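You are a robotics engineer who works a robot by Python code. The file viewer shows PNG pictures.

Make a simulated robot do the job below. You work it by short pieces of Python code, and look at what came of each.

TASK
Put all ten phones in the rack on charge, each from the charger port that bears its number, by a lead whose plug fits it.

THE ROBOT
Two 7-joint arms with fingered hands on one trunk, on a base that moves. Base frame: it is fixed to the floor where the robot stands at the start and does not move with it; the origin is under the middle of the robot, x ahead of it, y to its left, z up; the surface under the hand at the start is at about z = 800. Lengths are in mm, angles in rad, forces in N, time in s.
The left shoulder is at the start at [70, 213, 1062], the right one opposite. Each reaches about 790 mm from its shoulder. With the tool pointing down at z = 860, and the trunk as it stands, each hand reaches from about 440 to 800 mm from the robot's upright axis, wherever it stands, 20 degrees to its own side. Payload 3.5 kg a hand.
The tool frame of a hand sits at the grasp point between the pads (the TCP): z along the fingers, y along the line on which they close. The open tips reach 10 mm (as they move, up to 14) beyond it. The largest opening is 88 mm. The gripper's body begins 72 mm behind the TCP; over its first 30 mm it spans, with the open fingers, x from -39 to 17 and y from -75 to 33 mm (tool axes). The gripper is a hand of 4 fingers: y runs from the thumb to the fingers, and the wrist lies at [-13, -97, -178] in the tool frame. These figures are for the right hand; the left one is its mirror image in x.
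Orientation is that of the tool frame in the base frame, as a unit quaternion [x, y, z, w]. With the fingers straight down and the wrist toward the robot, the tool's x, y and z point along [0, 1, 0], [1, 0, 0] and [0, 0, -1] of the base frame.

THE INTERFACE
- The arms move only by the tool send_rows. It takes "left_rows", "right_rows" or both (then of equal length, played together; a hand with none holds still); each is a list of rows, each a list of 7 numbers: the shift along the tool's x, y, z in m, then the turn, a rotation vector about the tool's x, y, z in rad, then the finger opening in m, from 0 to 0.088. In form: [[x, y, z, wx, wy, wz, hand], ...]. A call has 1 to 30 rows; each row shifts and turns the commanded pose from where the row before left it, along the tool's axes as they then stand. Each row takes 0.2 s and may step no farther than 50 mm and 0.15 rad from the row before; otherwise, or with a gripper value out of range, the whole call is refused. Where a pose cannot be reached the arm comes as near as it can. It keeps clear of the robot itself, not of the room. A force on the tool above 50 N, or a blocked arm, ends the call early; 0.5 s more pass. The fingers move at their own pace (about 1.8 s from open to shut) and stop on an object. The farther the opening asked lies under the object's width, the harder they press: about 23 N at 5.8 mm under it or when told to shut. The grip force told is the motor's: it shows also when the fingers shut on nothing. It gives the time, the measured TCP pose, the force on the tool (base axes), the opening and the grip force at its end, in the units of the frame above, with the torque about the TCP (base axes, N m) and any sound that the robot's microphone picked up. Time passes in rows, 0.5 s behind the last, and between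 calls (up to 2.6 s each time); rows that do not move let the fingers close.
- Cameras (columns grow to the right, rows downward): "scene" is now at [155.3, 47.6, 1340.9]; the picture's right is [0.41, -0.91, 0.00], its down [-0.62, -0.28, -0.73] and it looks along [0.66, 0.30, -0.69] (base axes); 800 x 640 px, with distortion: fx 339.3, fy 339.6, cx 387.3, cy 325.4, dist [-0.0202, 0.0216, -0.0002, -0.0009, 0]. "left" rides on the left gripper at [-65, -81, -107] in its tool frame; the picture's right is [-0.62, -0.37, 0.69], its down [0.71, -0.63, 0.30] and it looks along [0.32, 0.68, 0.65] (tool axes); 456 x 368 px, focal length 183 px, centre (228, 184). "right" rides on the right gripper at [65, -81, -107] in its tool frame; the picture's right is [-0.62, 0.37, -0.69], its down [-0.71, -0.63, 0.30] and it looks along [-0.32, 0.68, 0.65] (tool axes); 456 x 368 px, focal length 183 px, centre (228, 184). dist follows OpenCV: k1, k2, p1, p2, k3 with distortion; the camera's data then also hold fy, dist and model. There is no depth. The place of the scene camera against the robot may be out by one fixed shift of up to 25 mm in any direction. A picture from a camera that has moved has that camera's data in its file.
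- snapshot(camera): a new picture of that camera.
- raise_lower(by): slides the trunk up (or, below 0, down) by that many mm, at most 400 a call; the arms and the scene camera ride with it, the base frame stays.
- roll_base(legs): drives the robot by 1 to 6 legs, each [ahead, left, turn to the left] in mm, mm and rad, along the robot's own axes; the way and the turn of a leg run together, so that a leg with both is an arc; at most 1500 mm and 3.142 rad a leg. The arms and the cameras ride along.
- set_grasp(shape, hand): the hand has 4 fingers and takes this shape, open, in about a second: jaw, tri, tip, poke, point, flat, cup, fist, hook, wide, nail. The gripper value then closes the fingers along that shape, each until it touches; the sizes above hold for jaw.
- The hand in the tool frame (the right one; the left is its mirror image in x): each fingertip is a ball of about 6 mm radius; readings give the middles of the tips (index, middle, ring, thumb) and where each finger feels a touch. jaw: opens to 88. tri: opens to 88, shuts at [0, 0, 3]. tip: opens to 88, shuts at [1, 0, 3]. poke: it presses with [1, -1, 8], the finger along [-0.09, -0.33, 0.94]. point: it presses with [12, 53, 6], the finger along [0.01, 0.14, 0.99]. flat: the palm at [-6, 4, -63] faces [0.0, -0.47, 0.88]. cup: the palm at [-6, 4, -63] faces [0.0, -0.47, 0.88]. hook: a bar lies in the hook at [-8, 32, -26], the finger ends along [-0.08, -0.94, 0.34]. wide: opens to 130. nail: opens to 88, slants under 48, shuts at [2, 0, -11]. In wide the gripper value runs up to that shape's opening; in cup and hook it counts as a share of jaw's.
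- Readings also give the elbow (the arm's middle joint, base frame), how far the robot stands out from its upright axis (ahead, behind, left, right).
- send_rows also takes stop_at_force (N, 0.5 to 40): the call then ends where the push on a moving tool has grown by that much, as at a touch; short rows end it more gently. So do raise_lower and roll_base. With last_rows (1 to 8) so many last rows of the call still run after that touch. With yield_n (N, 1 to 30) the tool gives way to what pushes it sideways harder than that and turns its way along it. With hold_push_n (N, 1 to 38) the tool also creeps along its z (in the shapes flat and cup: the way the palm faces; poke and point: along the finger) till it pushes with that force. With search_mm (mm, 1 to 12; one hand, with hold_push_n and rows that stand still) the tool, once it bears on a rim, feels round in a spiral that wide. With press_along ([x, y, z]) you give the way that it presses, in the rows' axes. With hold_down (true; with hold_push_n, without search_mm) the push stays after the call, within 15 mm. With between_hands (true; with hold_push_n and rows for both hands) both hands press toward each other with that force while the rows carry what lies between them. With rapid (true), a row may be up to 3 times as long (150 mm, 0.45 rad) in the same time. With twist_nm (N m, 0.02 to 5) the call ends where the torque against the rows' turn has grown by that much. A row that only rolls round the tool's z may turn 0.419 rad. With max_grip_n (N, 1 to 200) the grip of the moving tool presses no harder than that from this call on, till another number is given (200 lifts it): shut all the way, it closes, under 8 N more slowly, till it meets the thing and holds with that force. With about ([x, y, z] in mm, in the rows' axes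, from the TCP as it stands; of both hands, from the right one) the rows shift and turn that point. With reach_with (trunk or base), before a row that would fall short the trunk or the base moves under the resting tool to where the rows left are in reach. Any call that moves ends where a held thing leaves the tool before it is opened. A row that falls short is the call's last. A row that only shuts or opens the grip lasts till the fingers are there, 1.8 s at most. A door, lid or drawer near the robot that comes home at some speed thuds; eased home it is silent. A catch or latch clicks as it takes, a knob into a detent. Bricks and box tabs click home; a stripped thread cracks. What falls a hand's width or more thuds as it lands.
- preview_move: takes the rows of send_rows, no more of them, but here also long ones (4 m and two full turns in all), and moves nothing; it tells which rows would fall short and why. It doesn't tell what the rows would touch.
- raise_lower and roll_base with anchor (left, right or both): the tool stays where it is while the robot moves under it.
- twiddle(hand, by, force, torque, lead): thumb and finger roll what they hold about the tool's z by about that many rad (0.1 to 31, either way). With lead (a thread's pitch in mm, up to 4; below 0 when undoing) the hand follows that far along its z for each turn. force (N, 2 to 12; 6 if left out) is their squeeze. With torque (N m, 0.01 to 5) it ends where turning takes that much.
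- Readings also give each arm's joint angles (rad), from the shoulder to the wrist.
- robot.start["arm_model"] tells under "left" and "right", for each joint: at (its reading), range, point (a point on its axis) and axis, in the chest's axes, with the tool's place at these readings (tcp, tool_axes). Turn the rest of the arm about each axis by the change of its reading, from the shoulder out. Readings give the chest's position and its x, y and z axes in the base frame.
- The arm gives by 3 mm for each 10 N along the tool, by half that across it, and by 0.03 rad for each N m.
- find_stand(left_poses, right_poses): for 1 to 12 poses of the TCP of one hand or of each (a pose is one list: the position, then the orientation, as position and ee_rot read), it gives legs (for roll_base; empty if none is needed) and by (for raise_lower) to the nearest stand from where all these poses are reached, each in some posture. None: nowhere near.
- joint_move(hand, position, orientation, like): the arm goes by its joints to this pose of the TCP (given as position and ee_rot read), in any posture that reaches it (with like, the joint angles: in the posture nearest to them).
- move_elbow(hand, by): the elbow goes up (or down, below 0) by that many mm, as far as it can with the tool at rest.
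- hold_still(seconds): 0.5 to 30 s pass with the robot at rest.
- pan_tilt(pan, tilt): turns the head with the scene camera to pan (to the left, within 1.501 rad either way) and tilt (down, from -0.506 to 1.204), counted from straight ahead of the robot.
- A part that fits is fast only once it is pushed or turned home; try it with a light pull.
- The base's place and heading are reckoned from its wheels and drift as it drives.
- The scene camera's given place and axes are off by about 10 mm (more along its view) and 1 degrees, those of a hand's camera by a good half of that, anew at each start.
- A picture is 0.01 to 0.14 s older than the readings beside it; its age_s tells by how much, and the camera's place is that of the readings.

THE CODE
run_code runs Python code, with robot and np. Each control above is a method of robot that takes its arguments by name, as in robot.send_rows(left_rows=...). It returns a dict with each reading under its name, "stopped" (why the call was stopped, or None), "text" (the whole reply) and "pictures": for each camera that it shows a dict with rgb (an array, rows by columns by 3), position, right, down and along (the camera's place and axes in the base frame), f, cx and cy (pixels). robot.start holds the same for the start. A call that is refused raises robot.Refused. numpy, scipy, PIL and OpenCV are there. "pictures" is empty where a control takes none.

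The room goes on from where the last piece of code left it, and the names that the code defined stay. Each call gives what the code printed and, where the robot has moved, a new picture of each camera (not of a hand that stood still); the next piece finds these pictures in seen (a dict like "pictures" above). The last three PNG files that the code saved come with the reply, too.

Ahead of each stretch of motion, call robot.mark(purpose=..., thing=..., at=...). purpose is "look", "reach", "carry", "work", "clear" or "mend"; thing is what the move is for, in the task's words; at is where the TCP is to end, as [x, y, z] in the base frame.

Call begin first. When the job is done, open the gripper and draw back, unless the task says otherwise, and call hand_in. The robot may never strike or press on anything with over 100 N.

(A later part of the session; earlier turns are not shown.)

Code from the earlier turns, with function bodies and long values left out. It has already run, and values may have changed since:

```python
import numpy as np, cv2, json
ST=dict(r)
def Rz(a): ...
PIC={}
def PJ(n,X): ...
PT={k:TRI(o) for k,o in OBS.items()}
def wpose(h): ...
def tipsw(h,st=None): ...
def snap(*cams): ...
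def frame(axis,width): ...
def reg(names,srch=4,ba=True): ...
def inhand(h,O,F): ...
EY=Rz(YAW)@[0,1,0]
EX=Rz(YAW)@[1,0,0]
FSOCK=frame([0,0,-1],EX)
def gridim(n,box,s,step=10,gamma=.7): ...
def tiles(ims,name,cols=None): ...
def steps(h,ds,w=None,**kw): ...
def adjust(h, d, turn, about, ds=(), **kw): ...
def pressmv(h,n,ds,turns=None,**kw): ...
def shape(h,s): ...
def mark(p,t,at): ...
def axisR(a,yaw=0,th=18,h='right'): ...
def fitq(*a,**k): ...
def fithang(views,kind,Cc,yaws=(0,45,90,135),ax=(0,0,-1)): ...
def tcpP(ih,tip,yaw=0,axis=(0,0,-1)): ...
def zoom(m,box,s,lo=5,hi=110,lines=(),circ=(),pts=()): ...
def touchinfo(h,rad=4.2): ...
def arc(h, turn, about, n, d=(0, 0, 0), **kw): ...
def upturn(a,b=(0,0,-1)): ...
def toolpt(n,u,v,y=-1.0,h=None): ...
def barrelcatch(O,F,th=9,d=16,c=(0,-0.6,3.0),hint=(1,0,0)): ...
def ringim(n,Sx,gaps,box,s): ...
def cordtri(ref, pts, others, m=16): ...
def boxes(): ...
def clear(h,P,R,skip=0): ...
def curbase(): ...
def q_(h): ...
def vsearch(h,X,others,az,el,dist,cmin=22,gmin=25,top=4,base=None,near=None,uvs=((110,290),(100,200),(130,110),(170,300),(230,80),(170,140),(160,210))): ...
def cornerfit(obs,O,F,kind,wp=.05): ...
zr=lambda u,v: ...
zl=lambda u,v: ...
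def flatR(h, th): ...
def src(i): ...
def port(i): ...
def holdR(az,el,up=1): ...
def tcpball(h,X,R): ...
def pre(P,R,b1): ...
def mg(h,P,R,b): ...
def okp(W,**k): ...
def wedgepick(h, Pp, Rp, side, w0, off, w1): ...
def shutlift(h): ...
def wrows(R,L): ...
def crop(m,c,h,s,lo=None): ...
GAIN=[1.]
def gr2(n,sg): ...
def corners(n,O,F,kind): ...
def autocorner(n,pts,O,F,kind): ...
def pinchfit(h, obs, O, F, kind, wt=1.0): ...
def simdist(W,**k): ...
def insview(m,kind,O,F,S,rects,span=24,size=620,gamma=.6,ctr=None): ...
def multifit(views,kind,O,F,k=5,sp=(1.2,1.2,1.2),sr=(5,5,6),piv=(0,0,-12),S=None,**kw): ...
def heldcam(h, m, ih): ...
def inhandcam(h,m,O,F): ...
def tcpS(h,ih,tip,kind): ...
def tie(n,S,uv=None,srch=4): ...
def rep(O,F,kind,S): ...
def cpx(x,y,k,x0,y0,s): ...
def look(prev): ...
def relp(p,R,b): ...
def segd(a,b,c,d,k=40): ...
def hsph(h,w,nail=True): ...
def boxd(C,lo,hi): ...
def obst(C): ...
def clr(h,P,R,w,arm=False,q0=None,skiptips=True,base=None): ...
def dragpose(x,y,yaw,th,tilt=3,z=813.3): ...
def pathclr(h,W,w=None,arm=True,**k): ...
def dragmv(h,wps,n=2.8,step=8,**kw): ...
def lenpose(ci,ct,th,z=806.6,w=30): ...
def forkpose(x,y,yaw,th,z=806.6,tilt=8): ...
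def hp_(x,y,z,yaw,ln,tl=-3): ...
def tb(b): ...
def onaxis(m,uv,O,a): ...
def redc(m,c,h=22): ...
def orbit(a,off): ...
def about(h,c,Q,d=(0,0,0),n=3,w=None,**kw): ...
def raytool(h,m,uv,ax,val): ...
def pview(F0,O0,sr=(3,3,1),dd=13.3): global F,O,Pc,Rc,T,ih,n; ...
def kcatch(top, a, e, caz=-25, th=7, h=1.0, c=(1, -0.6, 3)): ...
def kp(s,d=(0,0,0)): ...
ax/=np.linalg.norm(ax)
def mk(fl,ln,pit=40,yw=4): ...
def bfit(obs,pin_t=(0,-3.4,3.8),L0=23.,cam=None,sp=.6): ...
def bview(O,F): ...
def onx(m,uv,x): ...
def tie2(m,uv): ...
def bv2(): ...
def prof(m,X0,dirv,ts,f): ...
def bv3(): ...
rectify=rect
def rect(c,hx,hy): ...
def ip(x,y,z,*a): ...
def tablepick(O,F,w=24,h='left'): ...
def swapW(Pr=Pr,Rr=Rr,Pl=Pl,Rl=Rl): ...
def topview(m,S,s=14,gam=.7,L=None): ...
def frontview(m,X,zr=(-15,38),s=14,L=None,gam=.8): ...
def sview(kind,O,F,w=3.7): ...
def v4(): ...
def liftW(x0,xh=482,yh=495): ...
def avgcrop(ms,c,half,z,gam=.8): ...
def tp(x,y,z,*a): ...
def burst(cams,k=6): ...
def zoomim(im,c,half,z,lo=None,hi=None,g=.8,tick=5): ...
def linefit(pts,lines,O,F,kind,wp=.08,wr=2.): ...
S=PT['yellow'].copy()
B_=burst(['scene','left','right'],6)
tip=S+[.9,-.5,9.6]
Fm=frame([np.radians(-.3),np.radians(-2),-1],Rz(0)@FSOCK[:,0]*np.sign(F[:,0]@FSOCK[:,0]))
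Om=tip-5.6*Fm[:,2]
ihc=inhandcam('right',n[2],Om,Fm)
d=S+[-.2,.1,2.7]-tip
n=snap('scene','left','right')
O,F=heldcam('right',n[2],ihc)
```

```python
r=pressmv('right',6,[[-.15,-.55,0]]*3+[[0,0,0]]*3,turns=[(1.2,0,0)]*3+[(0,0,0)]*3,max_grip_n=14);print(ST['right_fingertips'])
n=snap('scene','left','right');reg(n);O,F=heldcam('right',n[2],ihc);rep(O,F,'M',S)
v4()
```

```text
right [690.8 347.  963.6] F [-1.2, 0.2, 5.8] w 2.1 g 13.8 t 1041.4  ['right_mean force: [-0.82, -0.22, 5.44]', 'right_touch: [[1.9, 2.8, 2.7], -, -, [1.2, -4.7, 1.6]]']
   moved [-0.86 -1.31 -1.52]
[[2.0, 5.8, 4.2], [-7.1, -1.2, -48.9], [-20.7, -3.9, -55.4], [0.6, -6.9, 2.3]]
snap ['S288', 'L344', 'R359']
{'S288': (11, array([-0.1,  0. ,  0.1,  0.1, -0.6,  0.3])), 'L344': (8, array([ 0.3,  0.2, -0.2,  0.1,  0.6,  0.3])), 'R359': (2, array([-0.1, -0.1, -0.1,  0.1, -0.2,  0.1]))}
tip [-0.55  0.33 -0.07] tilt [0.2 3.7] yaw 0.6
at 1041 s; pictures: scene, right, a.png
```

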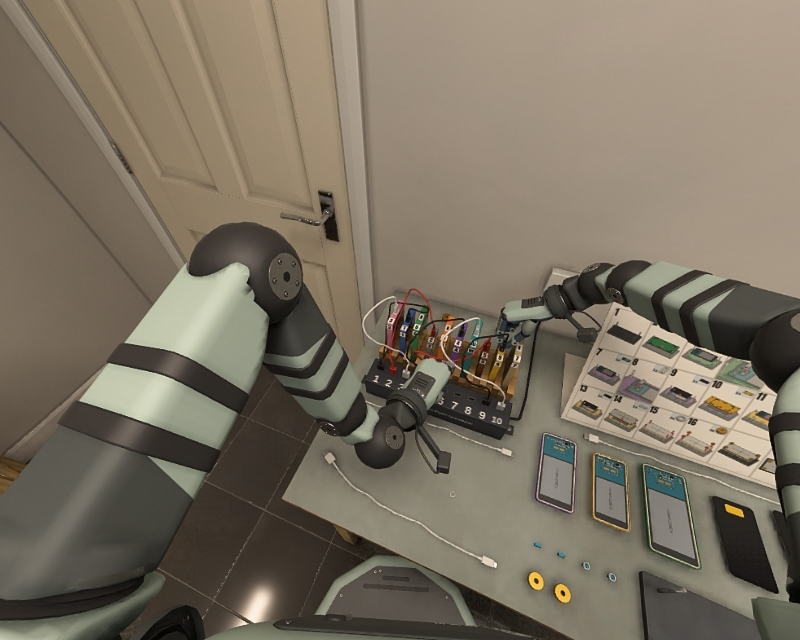

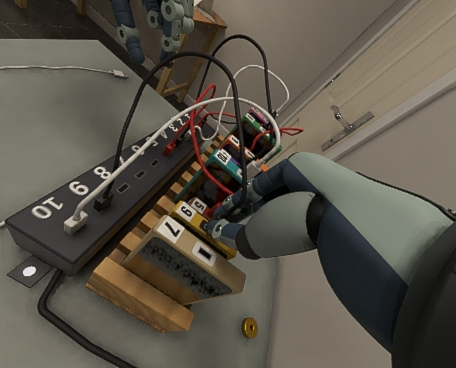

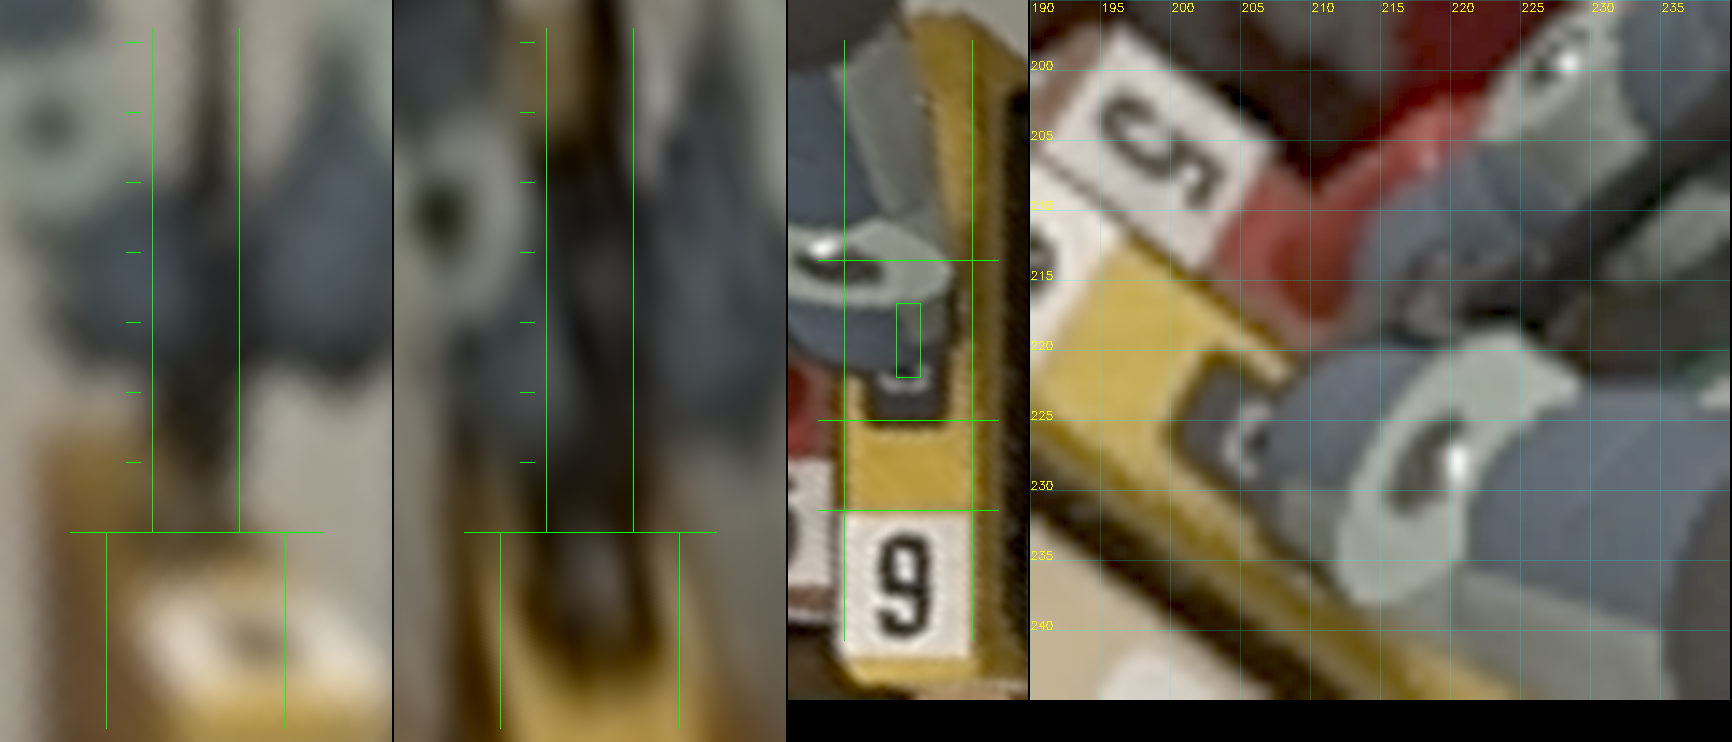

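```python
last=None;ks=[]
for k in PIC:
    if k[0]!='L' or 'hands' not in PIC[k]: continue
    P,R=PIC[k]['hands']['right'];st=PIC[k]['st']
    for nm in('purple','yellow'):
        d=P-PT[nm]
        if np.hypot(d[0],d[1])<9 and d[2]<27 and st['t']!=last and st['t']>860:
            last=st['t'];T=np.array(st['right_fingertips'])[[0,3]]@R.T+P-PT[nm];print(k,nm,st['t'],T.mean(0).round(1),'F',st['right_contact_force'],'g',st['right_grip_force']);ks.append((k,nm))
tiles([frontview(k,PT[nm],(-8,32),10,gam=.7) for k,nm in ks if nm=='purple'][:7],'a.png');tiles([frontview(k,PT[nm],(-8,32),10,gam=.7) for k,nm in ks if nm=='yellow'],'b.png')
```

```text
L300 purple 892.3 [-0.9  0.4 22.3] F [0.0, -0.8, 0.6] g 6.4
L301 purple 893.8 [-0.5  1.2 20. ] F [-0.8, -0.4, 1.8] g 7.6
L302 purple 895.4 [-1.3  1.3 18.7] F [0.0, -0.6, 7.0] g 9.2
L303 purple 897.3 [-2.8  2.3 15.2] F [-1.5, 1.7, 14.0] g 15.0
L304 purple 898.6 [ 0.2  0.6 16. ] F [-1.0, 1.2, 4.8] g 10.7
L305 purple 900.3 [-0.7 -0.9 16.7] F [-1.6, 0.8, 7.3] g 13.1
L306 purple 902.7 [-0.3 -0.3 11.7] F [-1.2, -0.6, 15.9] g 21.7
L307 purple 904.0 [ 0.1 -2.4 14.2] F [-0.1, 1.1, 1.1] g 21.5
L342 yellow 1038.5 [ 0.7 -0.1 20.1] F [-1.0, 0.4, 0.4] g 7.4
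L343 yellow 1040.0 [ 0.1  0.4 18.1] F [0.9, -0.4, 1.7] g 7.1
L344 yellow 1041.4 [-1.3 -0.6 16.7] F [-1.2, 0.2, 5.8] g 13.8
at 1041 s; pictures: a.png, b.png
```

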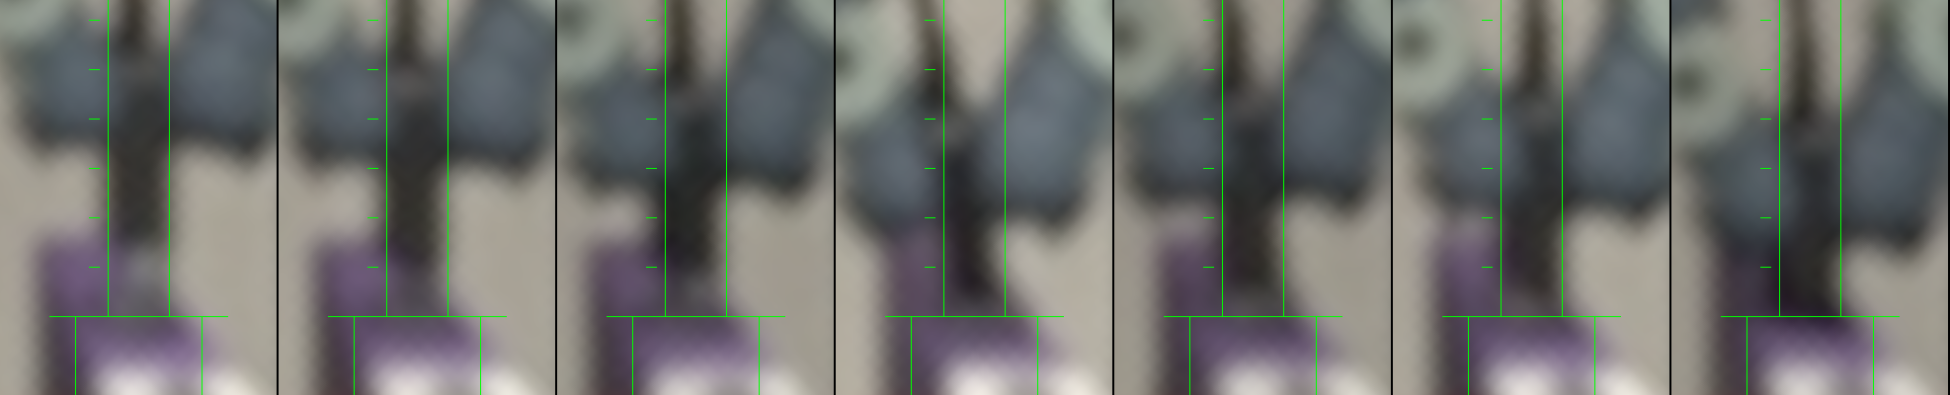

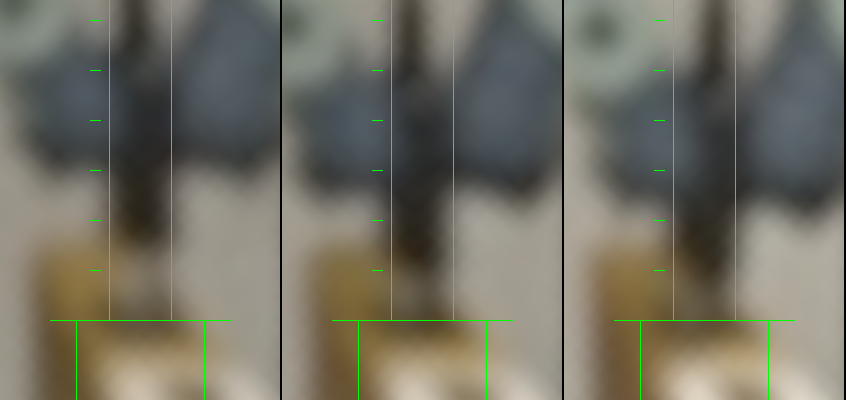

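```python
r=pressmv('right',10,[[.15,0,0]]*2+[[0,0,0]]*3,max_grip_n=22);print(ST['right_fingertips'])
n=snap('scene','left','right');reg(n);O,F=heldcam('right',n[2],ihc);rep(O,F,'M',S)
v4()
```

```text
right [690.5 346.7 962.2] F [-2.4, 0.8, 8.7] w 1.6 g 22.0 t 1042.6  ['right_mean force: [-1.32, -0.06, 9.08]', 'right_touch: [[0.9, 3.9, 3.6], -, -, [0.8, -2.5, 1.9]]']
   moved [-0.3  -0.33 -1.55]
[[1.2, 6.8, 3.9], [-7.1, -1.2, -48.9], [-20.7, -3.9, -55.4], [1.1, -5.0, 1.9]]
snap ['S289', 'L345', 'R360']
{'S289': (11, array([-0.1,  0. ,  0.1,  0.1, -0.6,  0.2])), 'L345': (8, array([-0. ,  0.3, -0.7, -0.9,  0.1, -0.2])), 'R360': (2, array([ 0. , -0.1, -0. ,  0.1,  0. ,  0.1]))}
tip [-0.99  0.69 -1.39] tilt [0.2 3.7] yaw 0.6
at 1043 s; pictures: scene, a.png
```

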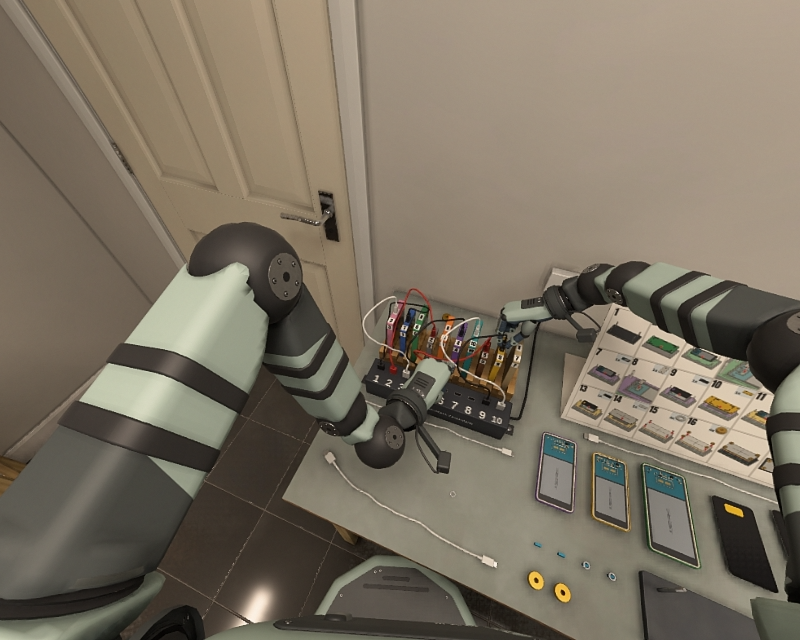

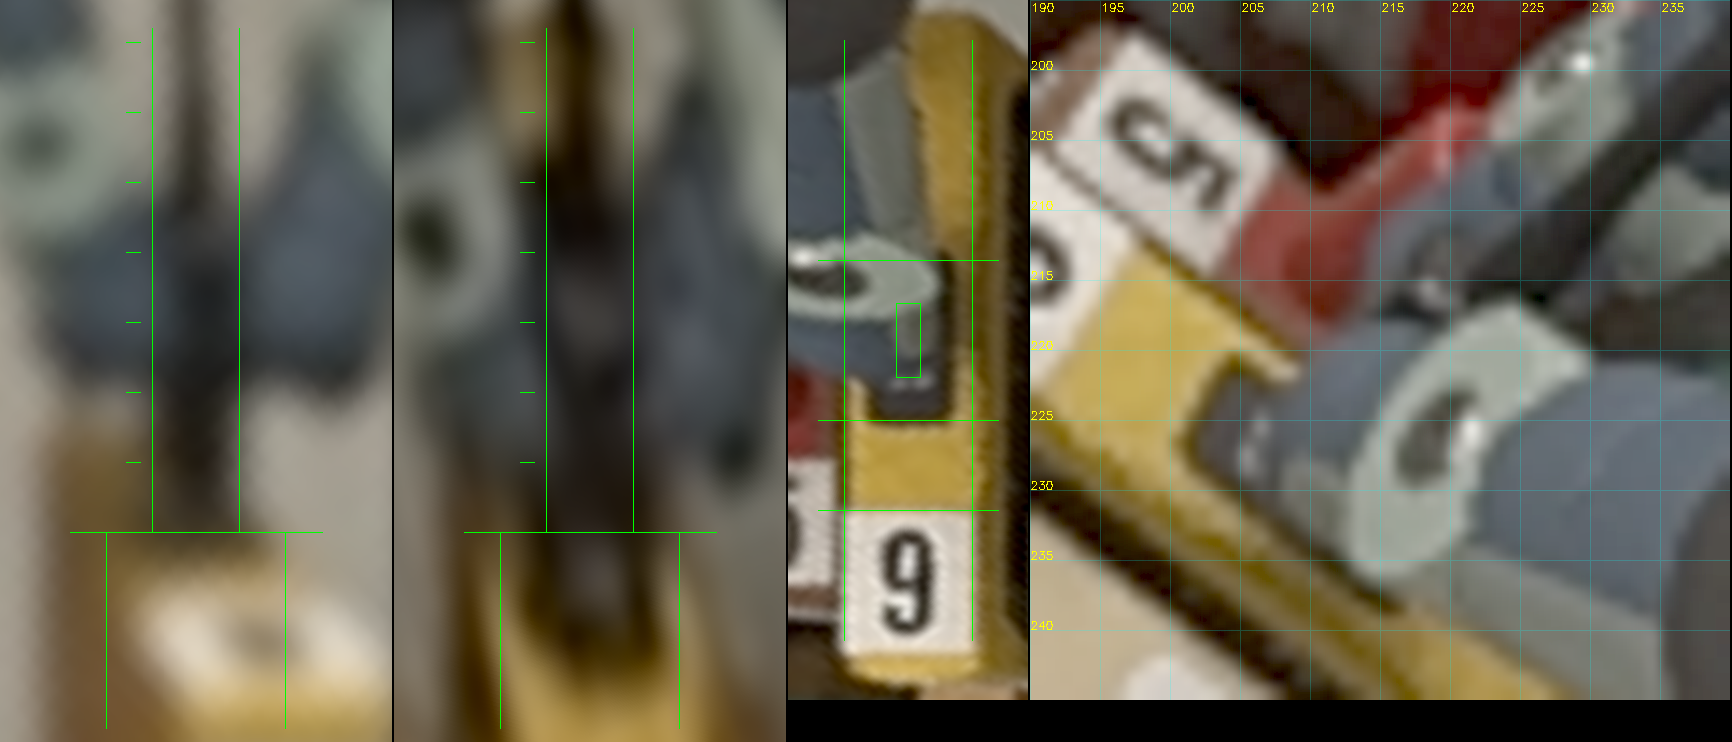

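```python
r=pressmv('right',16,[[.35,-.25,0]]*3+[[0,0,0]]*4,turns=[(.4,0,0)]*3+[(0,0,0)]*4);print(ST['right_fingertips'])
n=snap('scene','left','right');reg(n);O,F=heldcam('right',n[2],ihc);rep(O,F,'M',S)
v4()
```

```text
right [690.6 348.  961.4] F [-4.3, -0.2, 14.9] w 1.5 g 22.0 t 1044.2  ['right_mean force: [-3.75, 0.28, 14.75]', 'right_touch: [[1.4, 5.1, 2.6], -, -, [4.6, -1.7, 1.7]]']
   moved [ 0.37  0.79 -1.02]
[[0.5, 7.6, 3.7], [-7.1, -1.2, -48.9], [-20.7, -3.9, -55.4], [2.9, -4.6, 0.5]]
snap ['S290', 'L346', 'R361']
{'S290': (11, array([-0.1,  0. ,  0.1,  0.1, -0.6,  0.1])), 'L346': (8, array([-0.3,  0.3, -0.7, -0.2,  0.4,  0.9])), 'R361': (2, array([ 0. , -0.1,  0. ,  0.1,  0. ,  0.1]))}
tip [-0.54  1.81 -2.98] tilt [0.1 5. ] yaw 0.6
at 1044 s; pictures: scene, a.png
```

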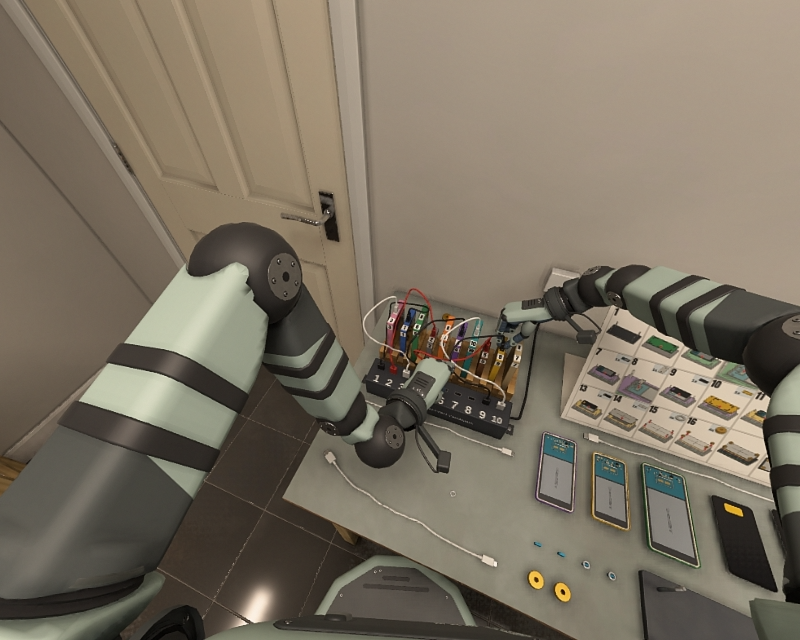

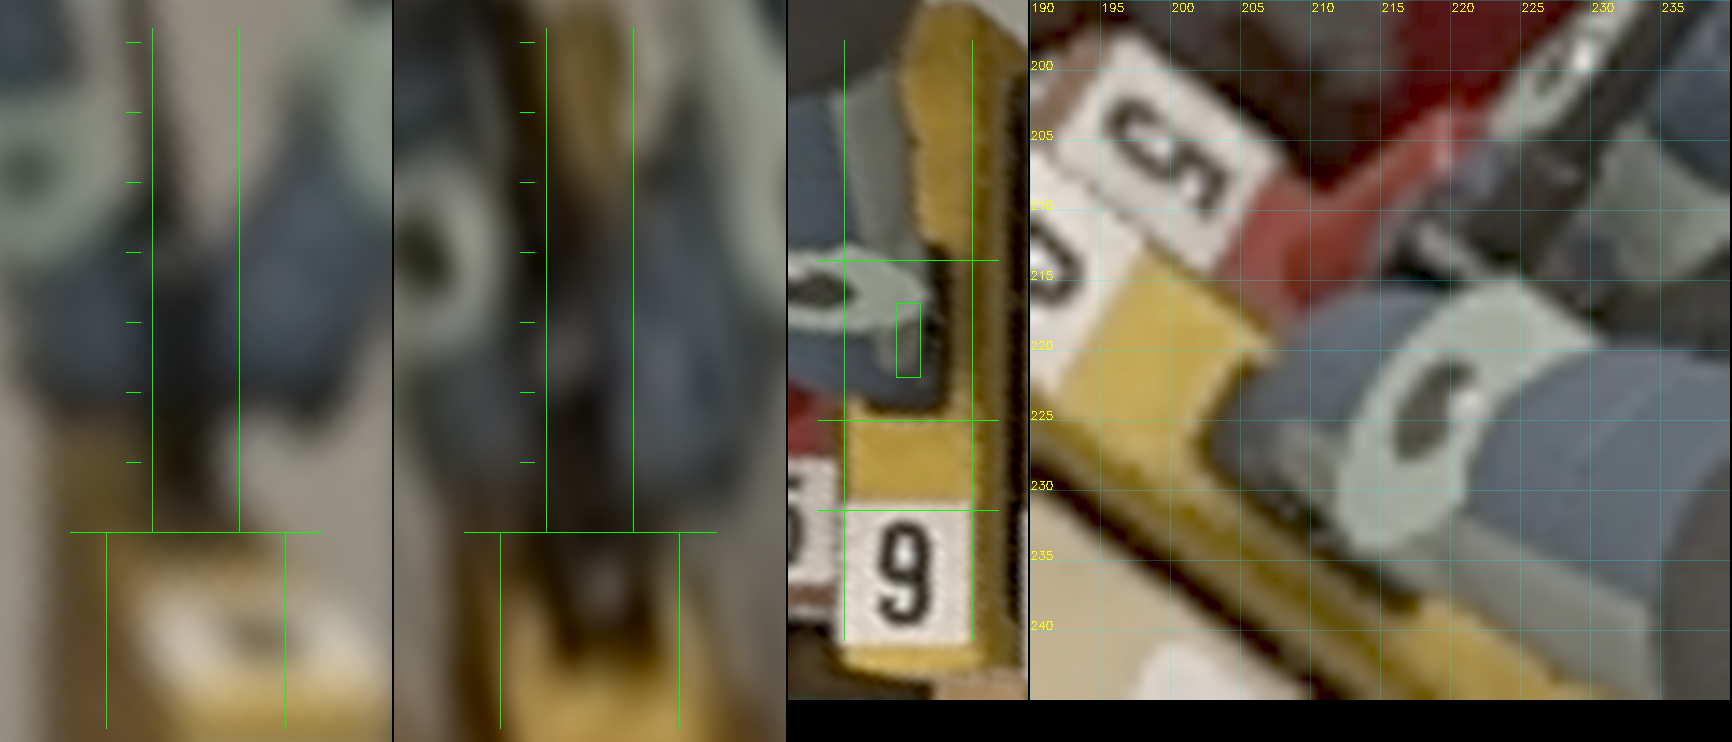

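```python
mark('mend','phone plug into phone 9',wpose('right')[0]+[2,-1,1])
r=pressmv('right',8,[[.7,-.25,0]]*3+[[0,0,0]]*5);print(ST['right_fingertips'])
n=snap('scene','left','right');reg(n);O,F=heldcam('right',n[2],ihc);rep(O,F,'M',S)
print((tipsw('right')[[0,3]]-S).round(1))
v4()
```

```text
right [692.7 345.9 961.7] F [-1.7, 0.1, 8.2] w 1.0 g 21.9 t 1046.2  ['right_mean force: [-2.76, 0.27, 8.29]', 'right_touch: [[1.4, 4.0, 2.8], -, -, [1.3, -2.3, 2.0]]']
   moved [ 2.04 -2.    0.88]
[[0.5, 7.6, 3.7], [-7.1, -1.2, -48.9], [-20.7, -3.9, -55.4], [0.9, -5.2, 2.2]]
snap ['S291', 'L347', 'R362']
{'S291': (11, array([-0.1,  0. ,  0.1,  0.1, -0.5,  0.3])), 'L347': (8, array([ 0.1,  0.1,  0.1, -0. ,  0.1,  0. ])), 'R362': (2, array([ 0.2,  0.2,  0.2, -0.2,  0.3, -0.1]))}
tip [ 2.64 -0.38 -1.7 ] tilt [-0.   4.9] yaw 0.4
[[ 1.8  6.4 15.5]
 [ 2.1 -6.5 15.5]]
at 1047 s; pictures: scene, right, a.png
```

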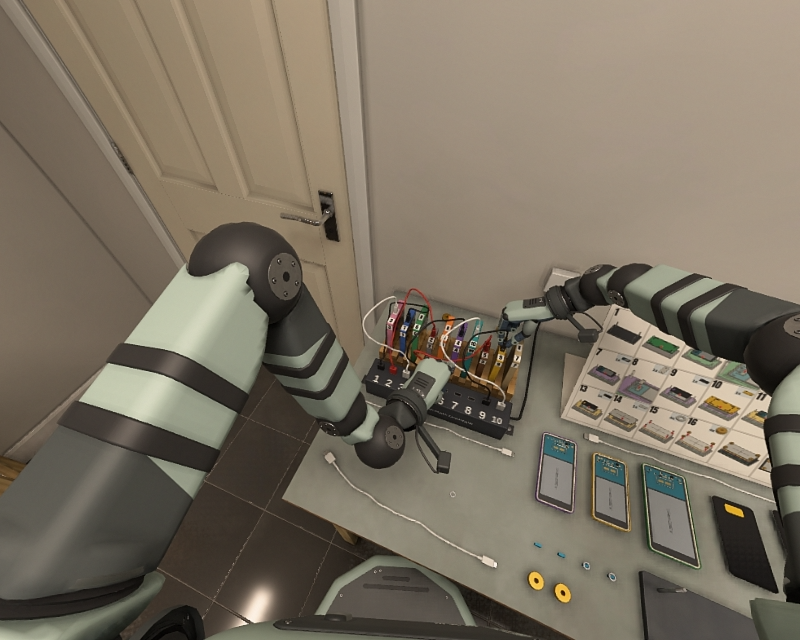

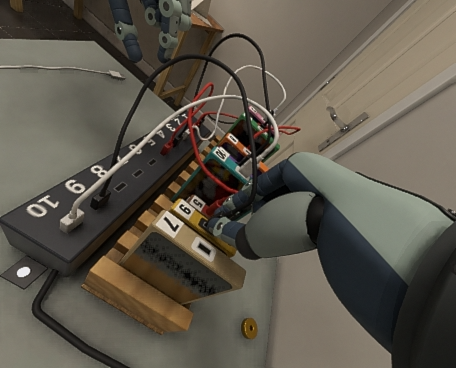

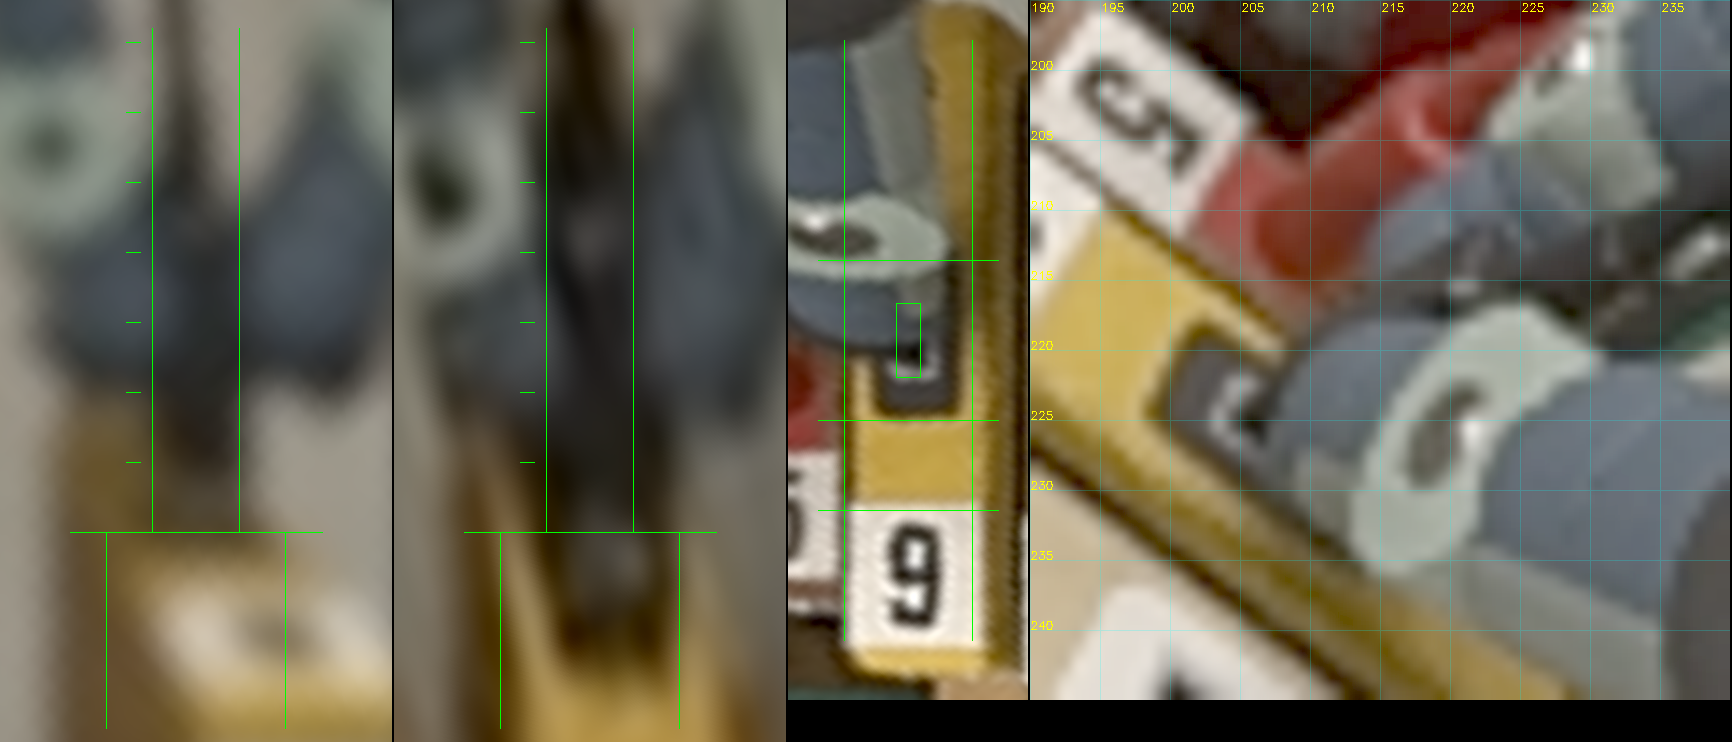

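```python
def sideview(m,S,s=14,gam=.5,dy=3.1,hw=5.4):
    return rectify(m,S+dy*EY,EX,[0,0,1],(-14,8),(-6,30),s=s,gam=gam,lines=[((-hw,-6),(-hw,30)),((-14,0),(8,0))]+[((-14,z),(-13,z)) for z in range(5,30,5)])
def rof(k):
    t=PIC[k]['st']['t'];c=[m for m in PIC if m[0]=='R' and abs(PIC[m]['st']['t']-t)<.3];return c[0]
pur=[rof(k) for k,nm in ks if nm=='purple'];yel=['R357','R358','R359','R360','R361','R362'];print(pur)
tiles([sideview(m,PT['purple']) for m in [pur[0],pur[1],pur[2],pur[5],pur[6],pur[7]]],'a.png');tiles([sideview(m,S) for m in yel],'b.png')
tiles([topview(m,PT['purple'],8) for m in [pur[0],pur[6],pur[7]]]+[topview(m,S,8) for m in yel],'c.png')
```

```text
Traceback (most recent call last):
  File "code645", line 5, in <module>
    pur=[rof(k) for k,nm in ks if nm=='purple'];yel=['R357','R358','R359','R360','R361','R362'];print(pur)
         ~~~^^^
  File "code645", line 4, in rof
    t=PIC[k]['st']['t'];c=[m for m in PIC if m[0]=='R' and abs(PIC[m]['st']['t']-t)<.3];return c[0]
                                                               ~~~~~~~~~~~~^^^^^
TypeError: 'NoneType' object is not subscriptable
at 1047 s; pictures: none, as the robot has not moved
```

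```python
def rof(k):
    t=PIC[k]['st']['t'];c=[m for m in PIC if m[0]=='R' and PIC[m].get('st') and abs(PIC[m]['st']['t']-t)<.3];return c[0]
pur=[rof(k) for k,nm in ks if nm=='purple'];yel=['R357','R358','R359','R360','R361','R362'];print(pur)
tiles([sideview(m,PT['purple']) for m in [pur[0],pur[1],pur[2],pur[5],pur[6],pur[7]]],'a.png');tiles([sideview(m,S) for m in yel],'b.png')
tiles([topview(m,PT['purple'],8) for m in [pur[0],pur[6],pur[7]]]+[topview(m,S,8) for m in yel],'c.png')
```

```text
['R310', 'R311', 'R312', 'R313', 'R314', 'R315', 'R316', 'R317']
at 1047 s; pictures: a.png, b.png, c.png
```

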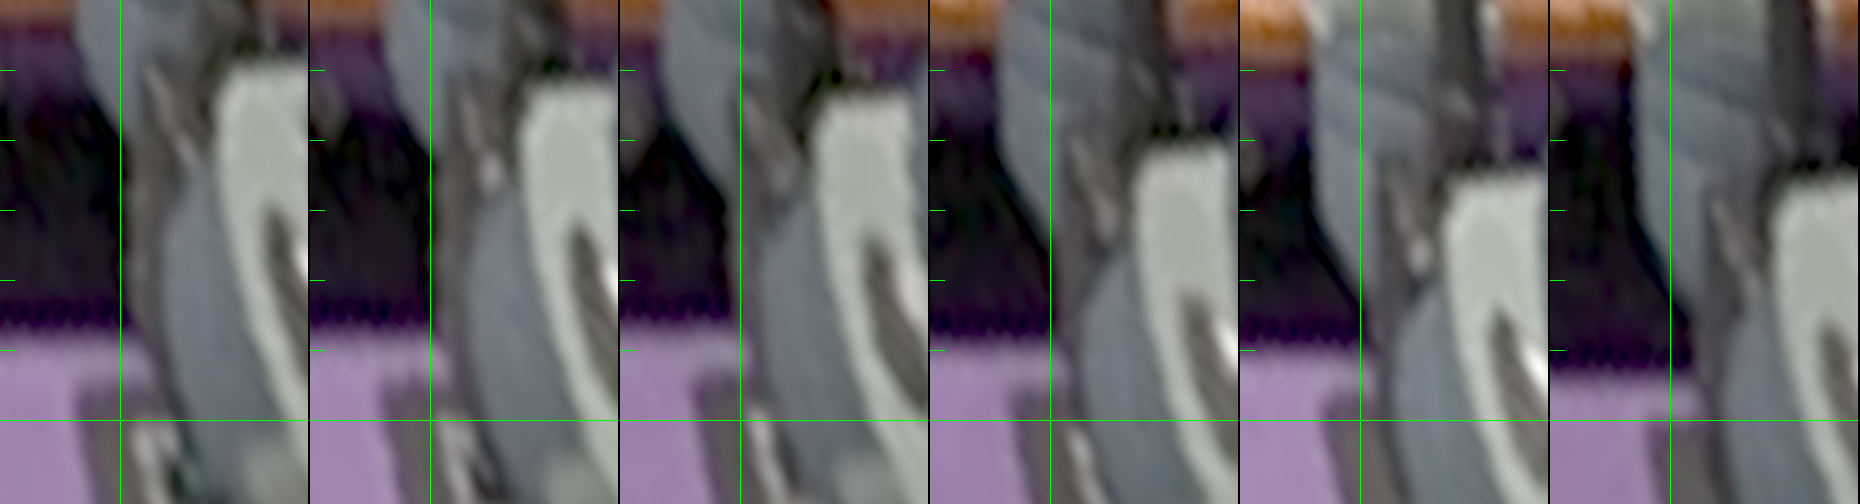

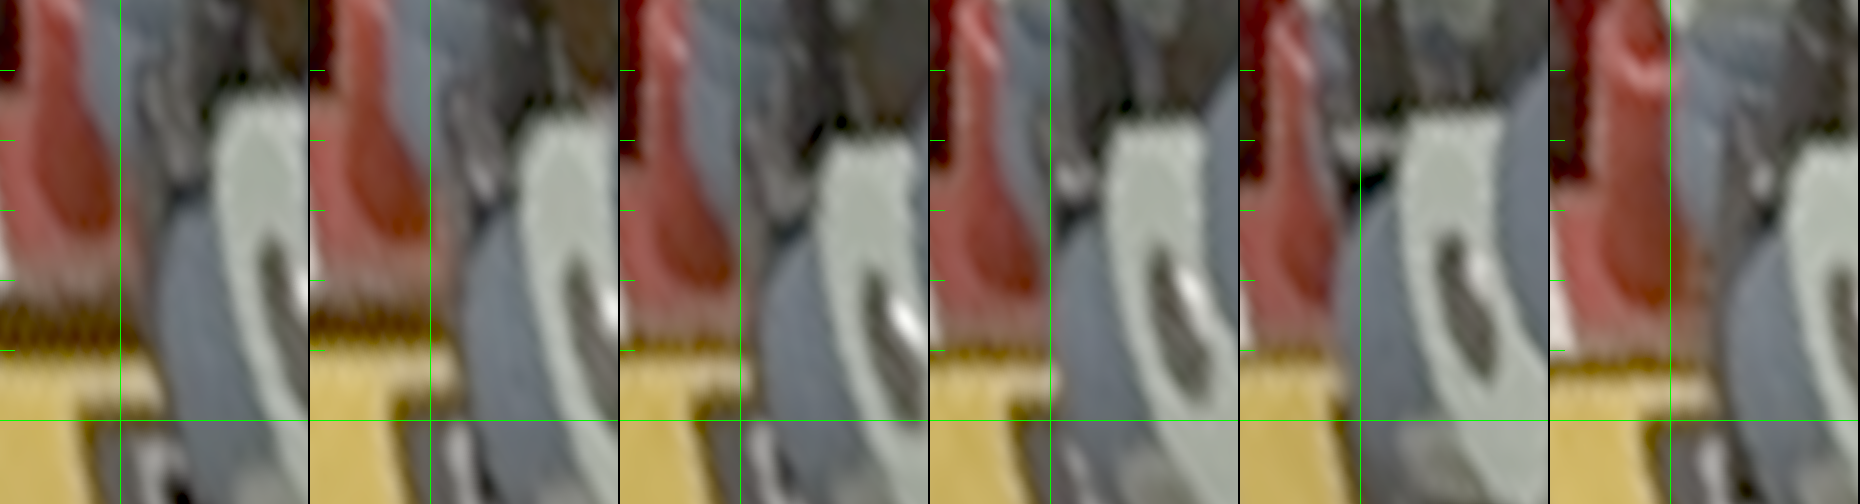

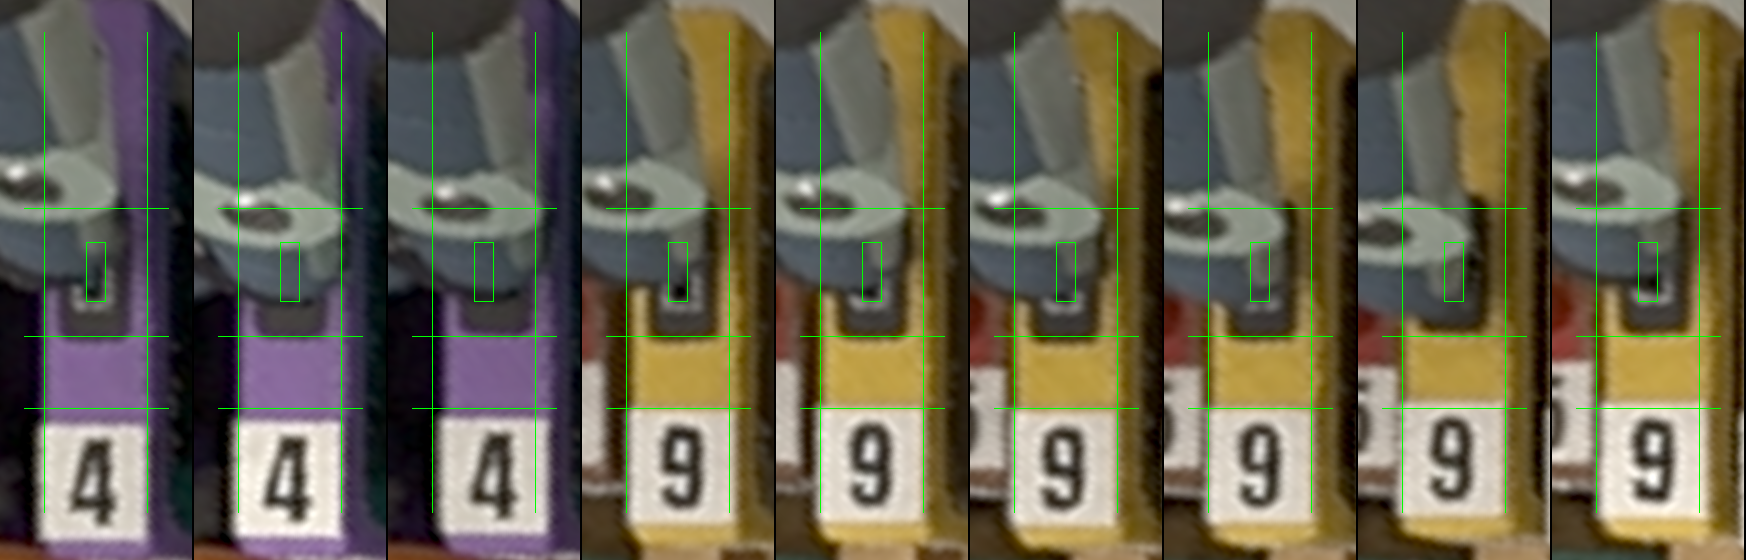

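```python
import matplotlib;matplotlib.use('Agg');import matplotlib.pyplot as plt
def prof(m,X,u0):
    zs=np.arange(-4,30,.25);im=PIC[m]['p']['rgb'].astype(np.float32);out=[]
    for z in zs:
        v=[]
        for u in(-.8,0,.8):
            p=PJ(m,X-(u0(z)+u)*EY+[0,0,z]);v.append(cv2.getRectSubPix(im,(1,1),(float(p[0]-.5),float(p[1]-.5)))[0,0])
        out.append(np.mean(v,0))
    return zs,np.array(out)
fig,ax=plt.subplots(1,2,figsize=(16,6))
for m,u in(('L341',.9),('L342',.7),('L343',0),('L344',.7),('L345',.3),('L347',1.2)):
    z,p=prof(m,S,lambda z:u);ax[0].plot(z,p[:,2],label=m)
for m,u in(('L300',.3),('L301',-.2),('L302',0),('L305',0),('L306',0),('L307',1.3)):
    z,p=prof(m,PT['purple'],lambda z:u);ax[1].plot(z,p[:,1],label=m)
for a in ax: a.legend();a.grid();a.set_xticks(range(-4,30,2))
plt.tight_layout();plt.savefig('a.png');plt.close()
tiles([frontview(m,S,(-8,32),14,gam=.55) for m in('L342','L343','L344','L345','L347')],'b.png')
```

```text
Traceback (most recent call last):
  File "code647", line 1, in <module>
    import matplotlib;matplotlib.use('Agg');import matplotlib.pyplot as plt
    ^^^^^^^^^^^^^^^^^
ModuleNotFoundError: No module named 'matplotlib'
at 1047 s; pictures: none, as the robot has not moved
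```

```python
def prof(m,X,u0,zs=np.arange(-2,28,1.)):
    im=PIC[m]['p']['rgb'].astype(np.float32);out=[]
    for z in zs:
        v=[]
        for u in(-.8,0,.8):
            p=PJ(m,X-(u0+u)*EY+[0,0,z]);v.append(cv2.getRectSubPix(im,(1,1),(float(p[0]-.5),float(p[1]-.5)))[0,0])
        out.append(np.mean(v,0))
    return zs,np.array(out)
print('    ',' '.join('%3d'%z for z in np.arange(-2,28)))
for m,u in(('L342',.7),('L343',0),('L344',.7),('L345',.3),('L347',1.2)):
    z,p=prof(m,S,u);print(m,' '.join('%3d'%v for v in p.mean(1)))
for m,u in(('L300',.3),('L301',-.2),('L302',0),('L305',0),('L306',0),('L307',1.3)):
    z,p=prof(m,PT['purple'],u);print(m,' '.join('%3d'%v for v in p.mean(1)))
tiles([frontview(m,S,(-8,32),14,gam=.55) for m in('L342','L343','L344','L345','L347')],'b.png')
```

```text
-2  -1   0   1   2   3   4   5   6   7   8   9  10  11  12  13  14  15  16  17  18  19  20  21  22  23  24  25  26  27
L342  69  55  53  56  64  72  77  75  66  51  35  26  21  20  20  20  20  19  19  19  19  21  21  22  23  27  32  36  37  37
L343  65  48  42  45  49  51  46  36  26  21  21  21  21  20  21  21  20  20  21  23  23  23  25  29  34  37  37  40  44  50
L344  70  54  49  51  50  47  39  31  26  24  22  22  22  23  23  24  26  28  29  30  30  30  33  36  36  34  32  32  37  43
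L345  70  51  40  34  31  28  24  21  20  20  20  19  18  18  19  22  24  24  24  24  26  30  35  39  39  37  36  40  45  48
L347  82  61  50  48  49  46  38  31  26  26  25  26  26  25  26  27  27  29  30  31  30  30  33  38  43  49  56  62  68  73
L300  68  62  60  62  66  73  79  80  71  55  39  31  29  29  28  28  27  27  27  27  27  27  28  29  31  36  42  45  42  40
L301  67  59  53  50  47  46  43  37  30  28  28  27  26  26  26  25  24  24  24  24  25  26  28  33  41  47  47  41  40  44
L302  61  52  48  48  49  48  39  30  24  21  22  22  22  21  20  20  19  19  21  23  23  25  30  37  42  43  46  49  55  60
L305  62  54  51  47  38  30  25  24  23  24  23  23  23  23  25  28  31  32  33  34  36  41  45  44  40  36  37  42  45  48
L306  53  36  23  18  17  19  19  20  20  21  21  22  24  25  27  26  25  25  28  34  37  34  31  32  37  42  45  49  52  56
L307  64  45  29  21  18  19  19  20  20  20  20  22  24  26  29  31  32  33  35  38  41  37  32  28  30  36  40  45  49  56
at 1047 s; pictures: b.png
```

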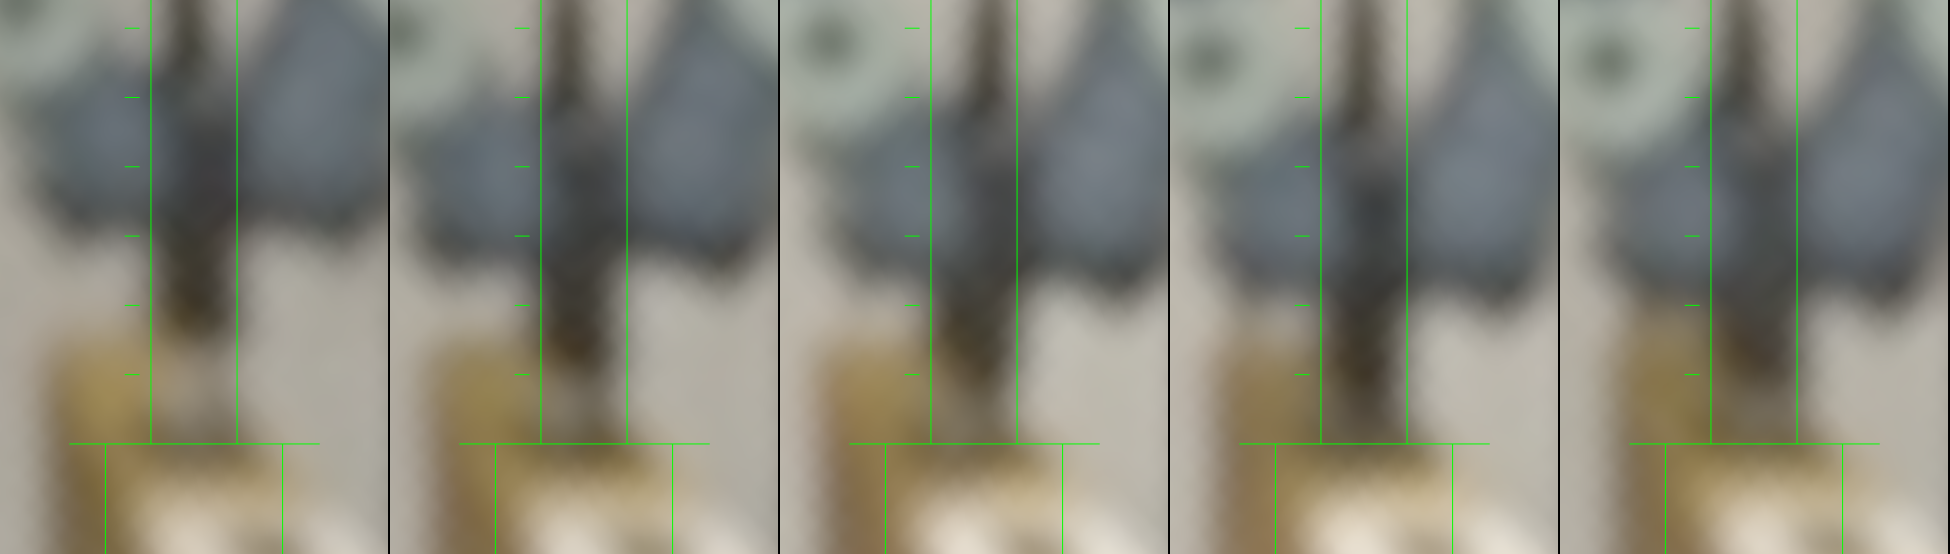

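```python
def depthprof(m,S,u=.8):
    z,p=prof(m,S,u,np.arange(-2,12,1.));print(m,'z-2..11',' '.join('%3d'%v for v in p.mean(1)))
def v5():
    tiles([frontview(n[1],S),frontview(n[0],S),topview(n[2],S,10),sideview(n[2],S,20)],'a.png');depthprof(n[1],S);print('tips',(tipsw('right')[[0,3]]-S).round(1).tolist())
r=pressmv('right',8,[[-.6,0,0]]*3+[[0,0,0]]*4);print(ST['right_fingertips'])
n=snap('scene','left','right');reg(n);O,F=heldcam('right',n[2],ihc);rep(O,F,'M',S);v5()
```

```text
right [692.3 346.2 961.7] F [-1.8, 0.3, 7.3] w 1.5 g 22.0 t 1048.1  ['right_mean force: [-0.99, 0.51, 7.79]', 'right_touch: [[0.5, 4.3, 2.6], -, -, [0.9, -2.2, 2.3]]']
   moved [-1.19  0.5  -0.52]
[[0.5, 7.6, 3.7], [-7.1, -1.2, -48.9], [-20.7, -3.9, -55.4], [1.2, -5.8, 0.4]]
snap ['S292', 'L348', 'R363']
{'S292': (11, array([-0.1,  0. ,  0.1,  0. , -0.6,  0.3])), 'L348': (8, array([0.1, 0.1, 0.1, 0. , 0.1, 0. ])), 'R363': (2, array([-0.2, -0.4, -0.1,  0.3, -0.2,  0.3]))}
tip [ 0.72 -0.02 -2.14] tilt [-0.   4.8] yaw 0.4
L348 z-2..11  71  55  49  50  49  42  31  24  19  18  18  19  19  19
tips [[0.7, 6.8, 14.8], [1.1, -6.9, 16.6]]
at 1048 s; pictures: scene, a.png
```

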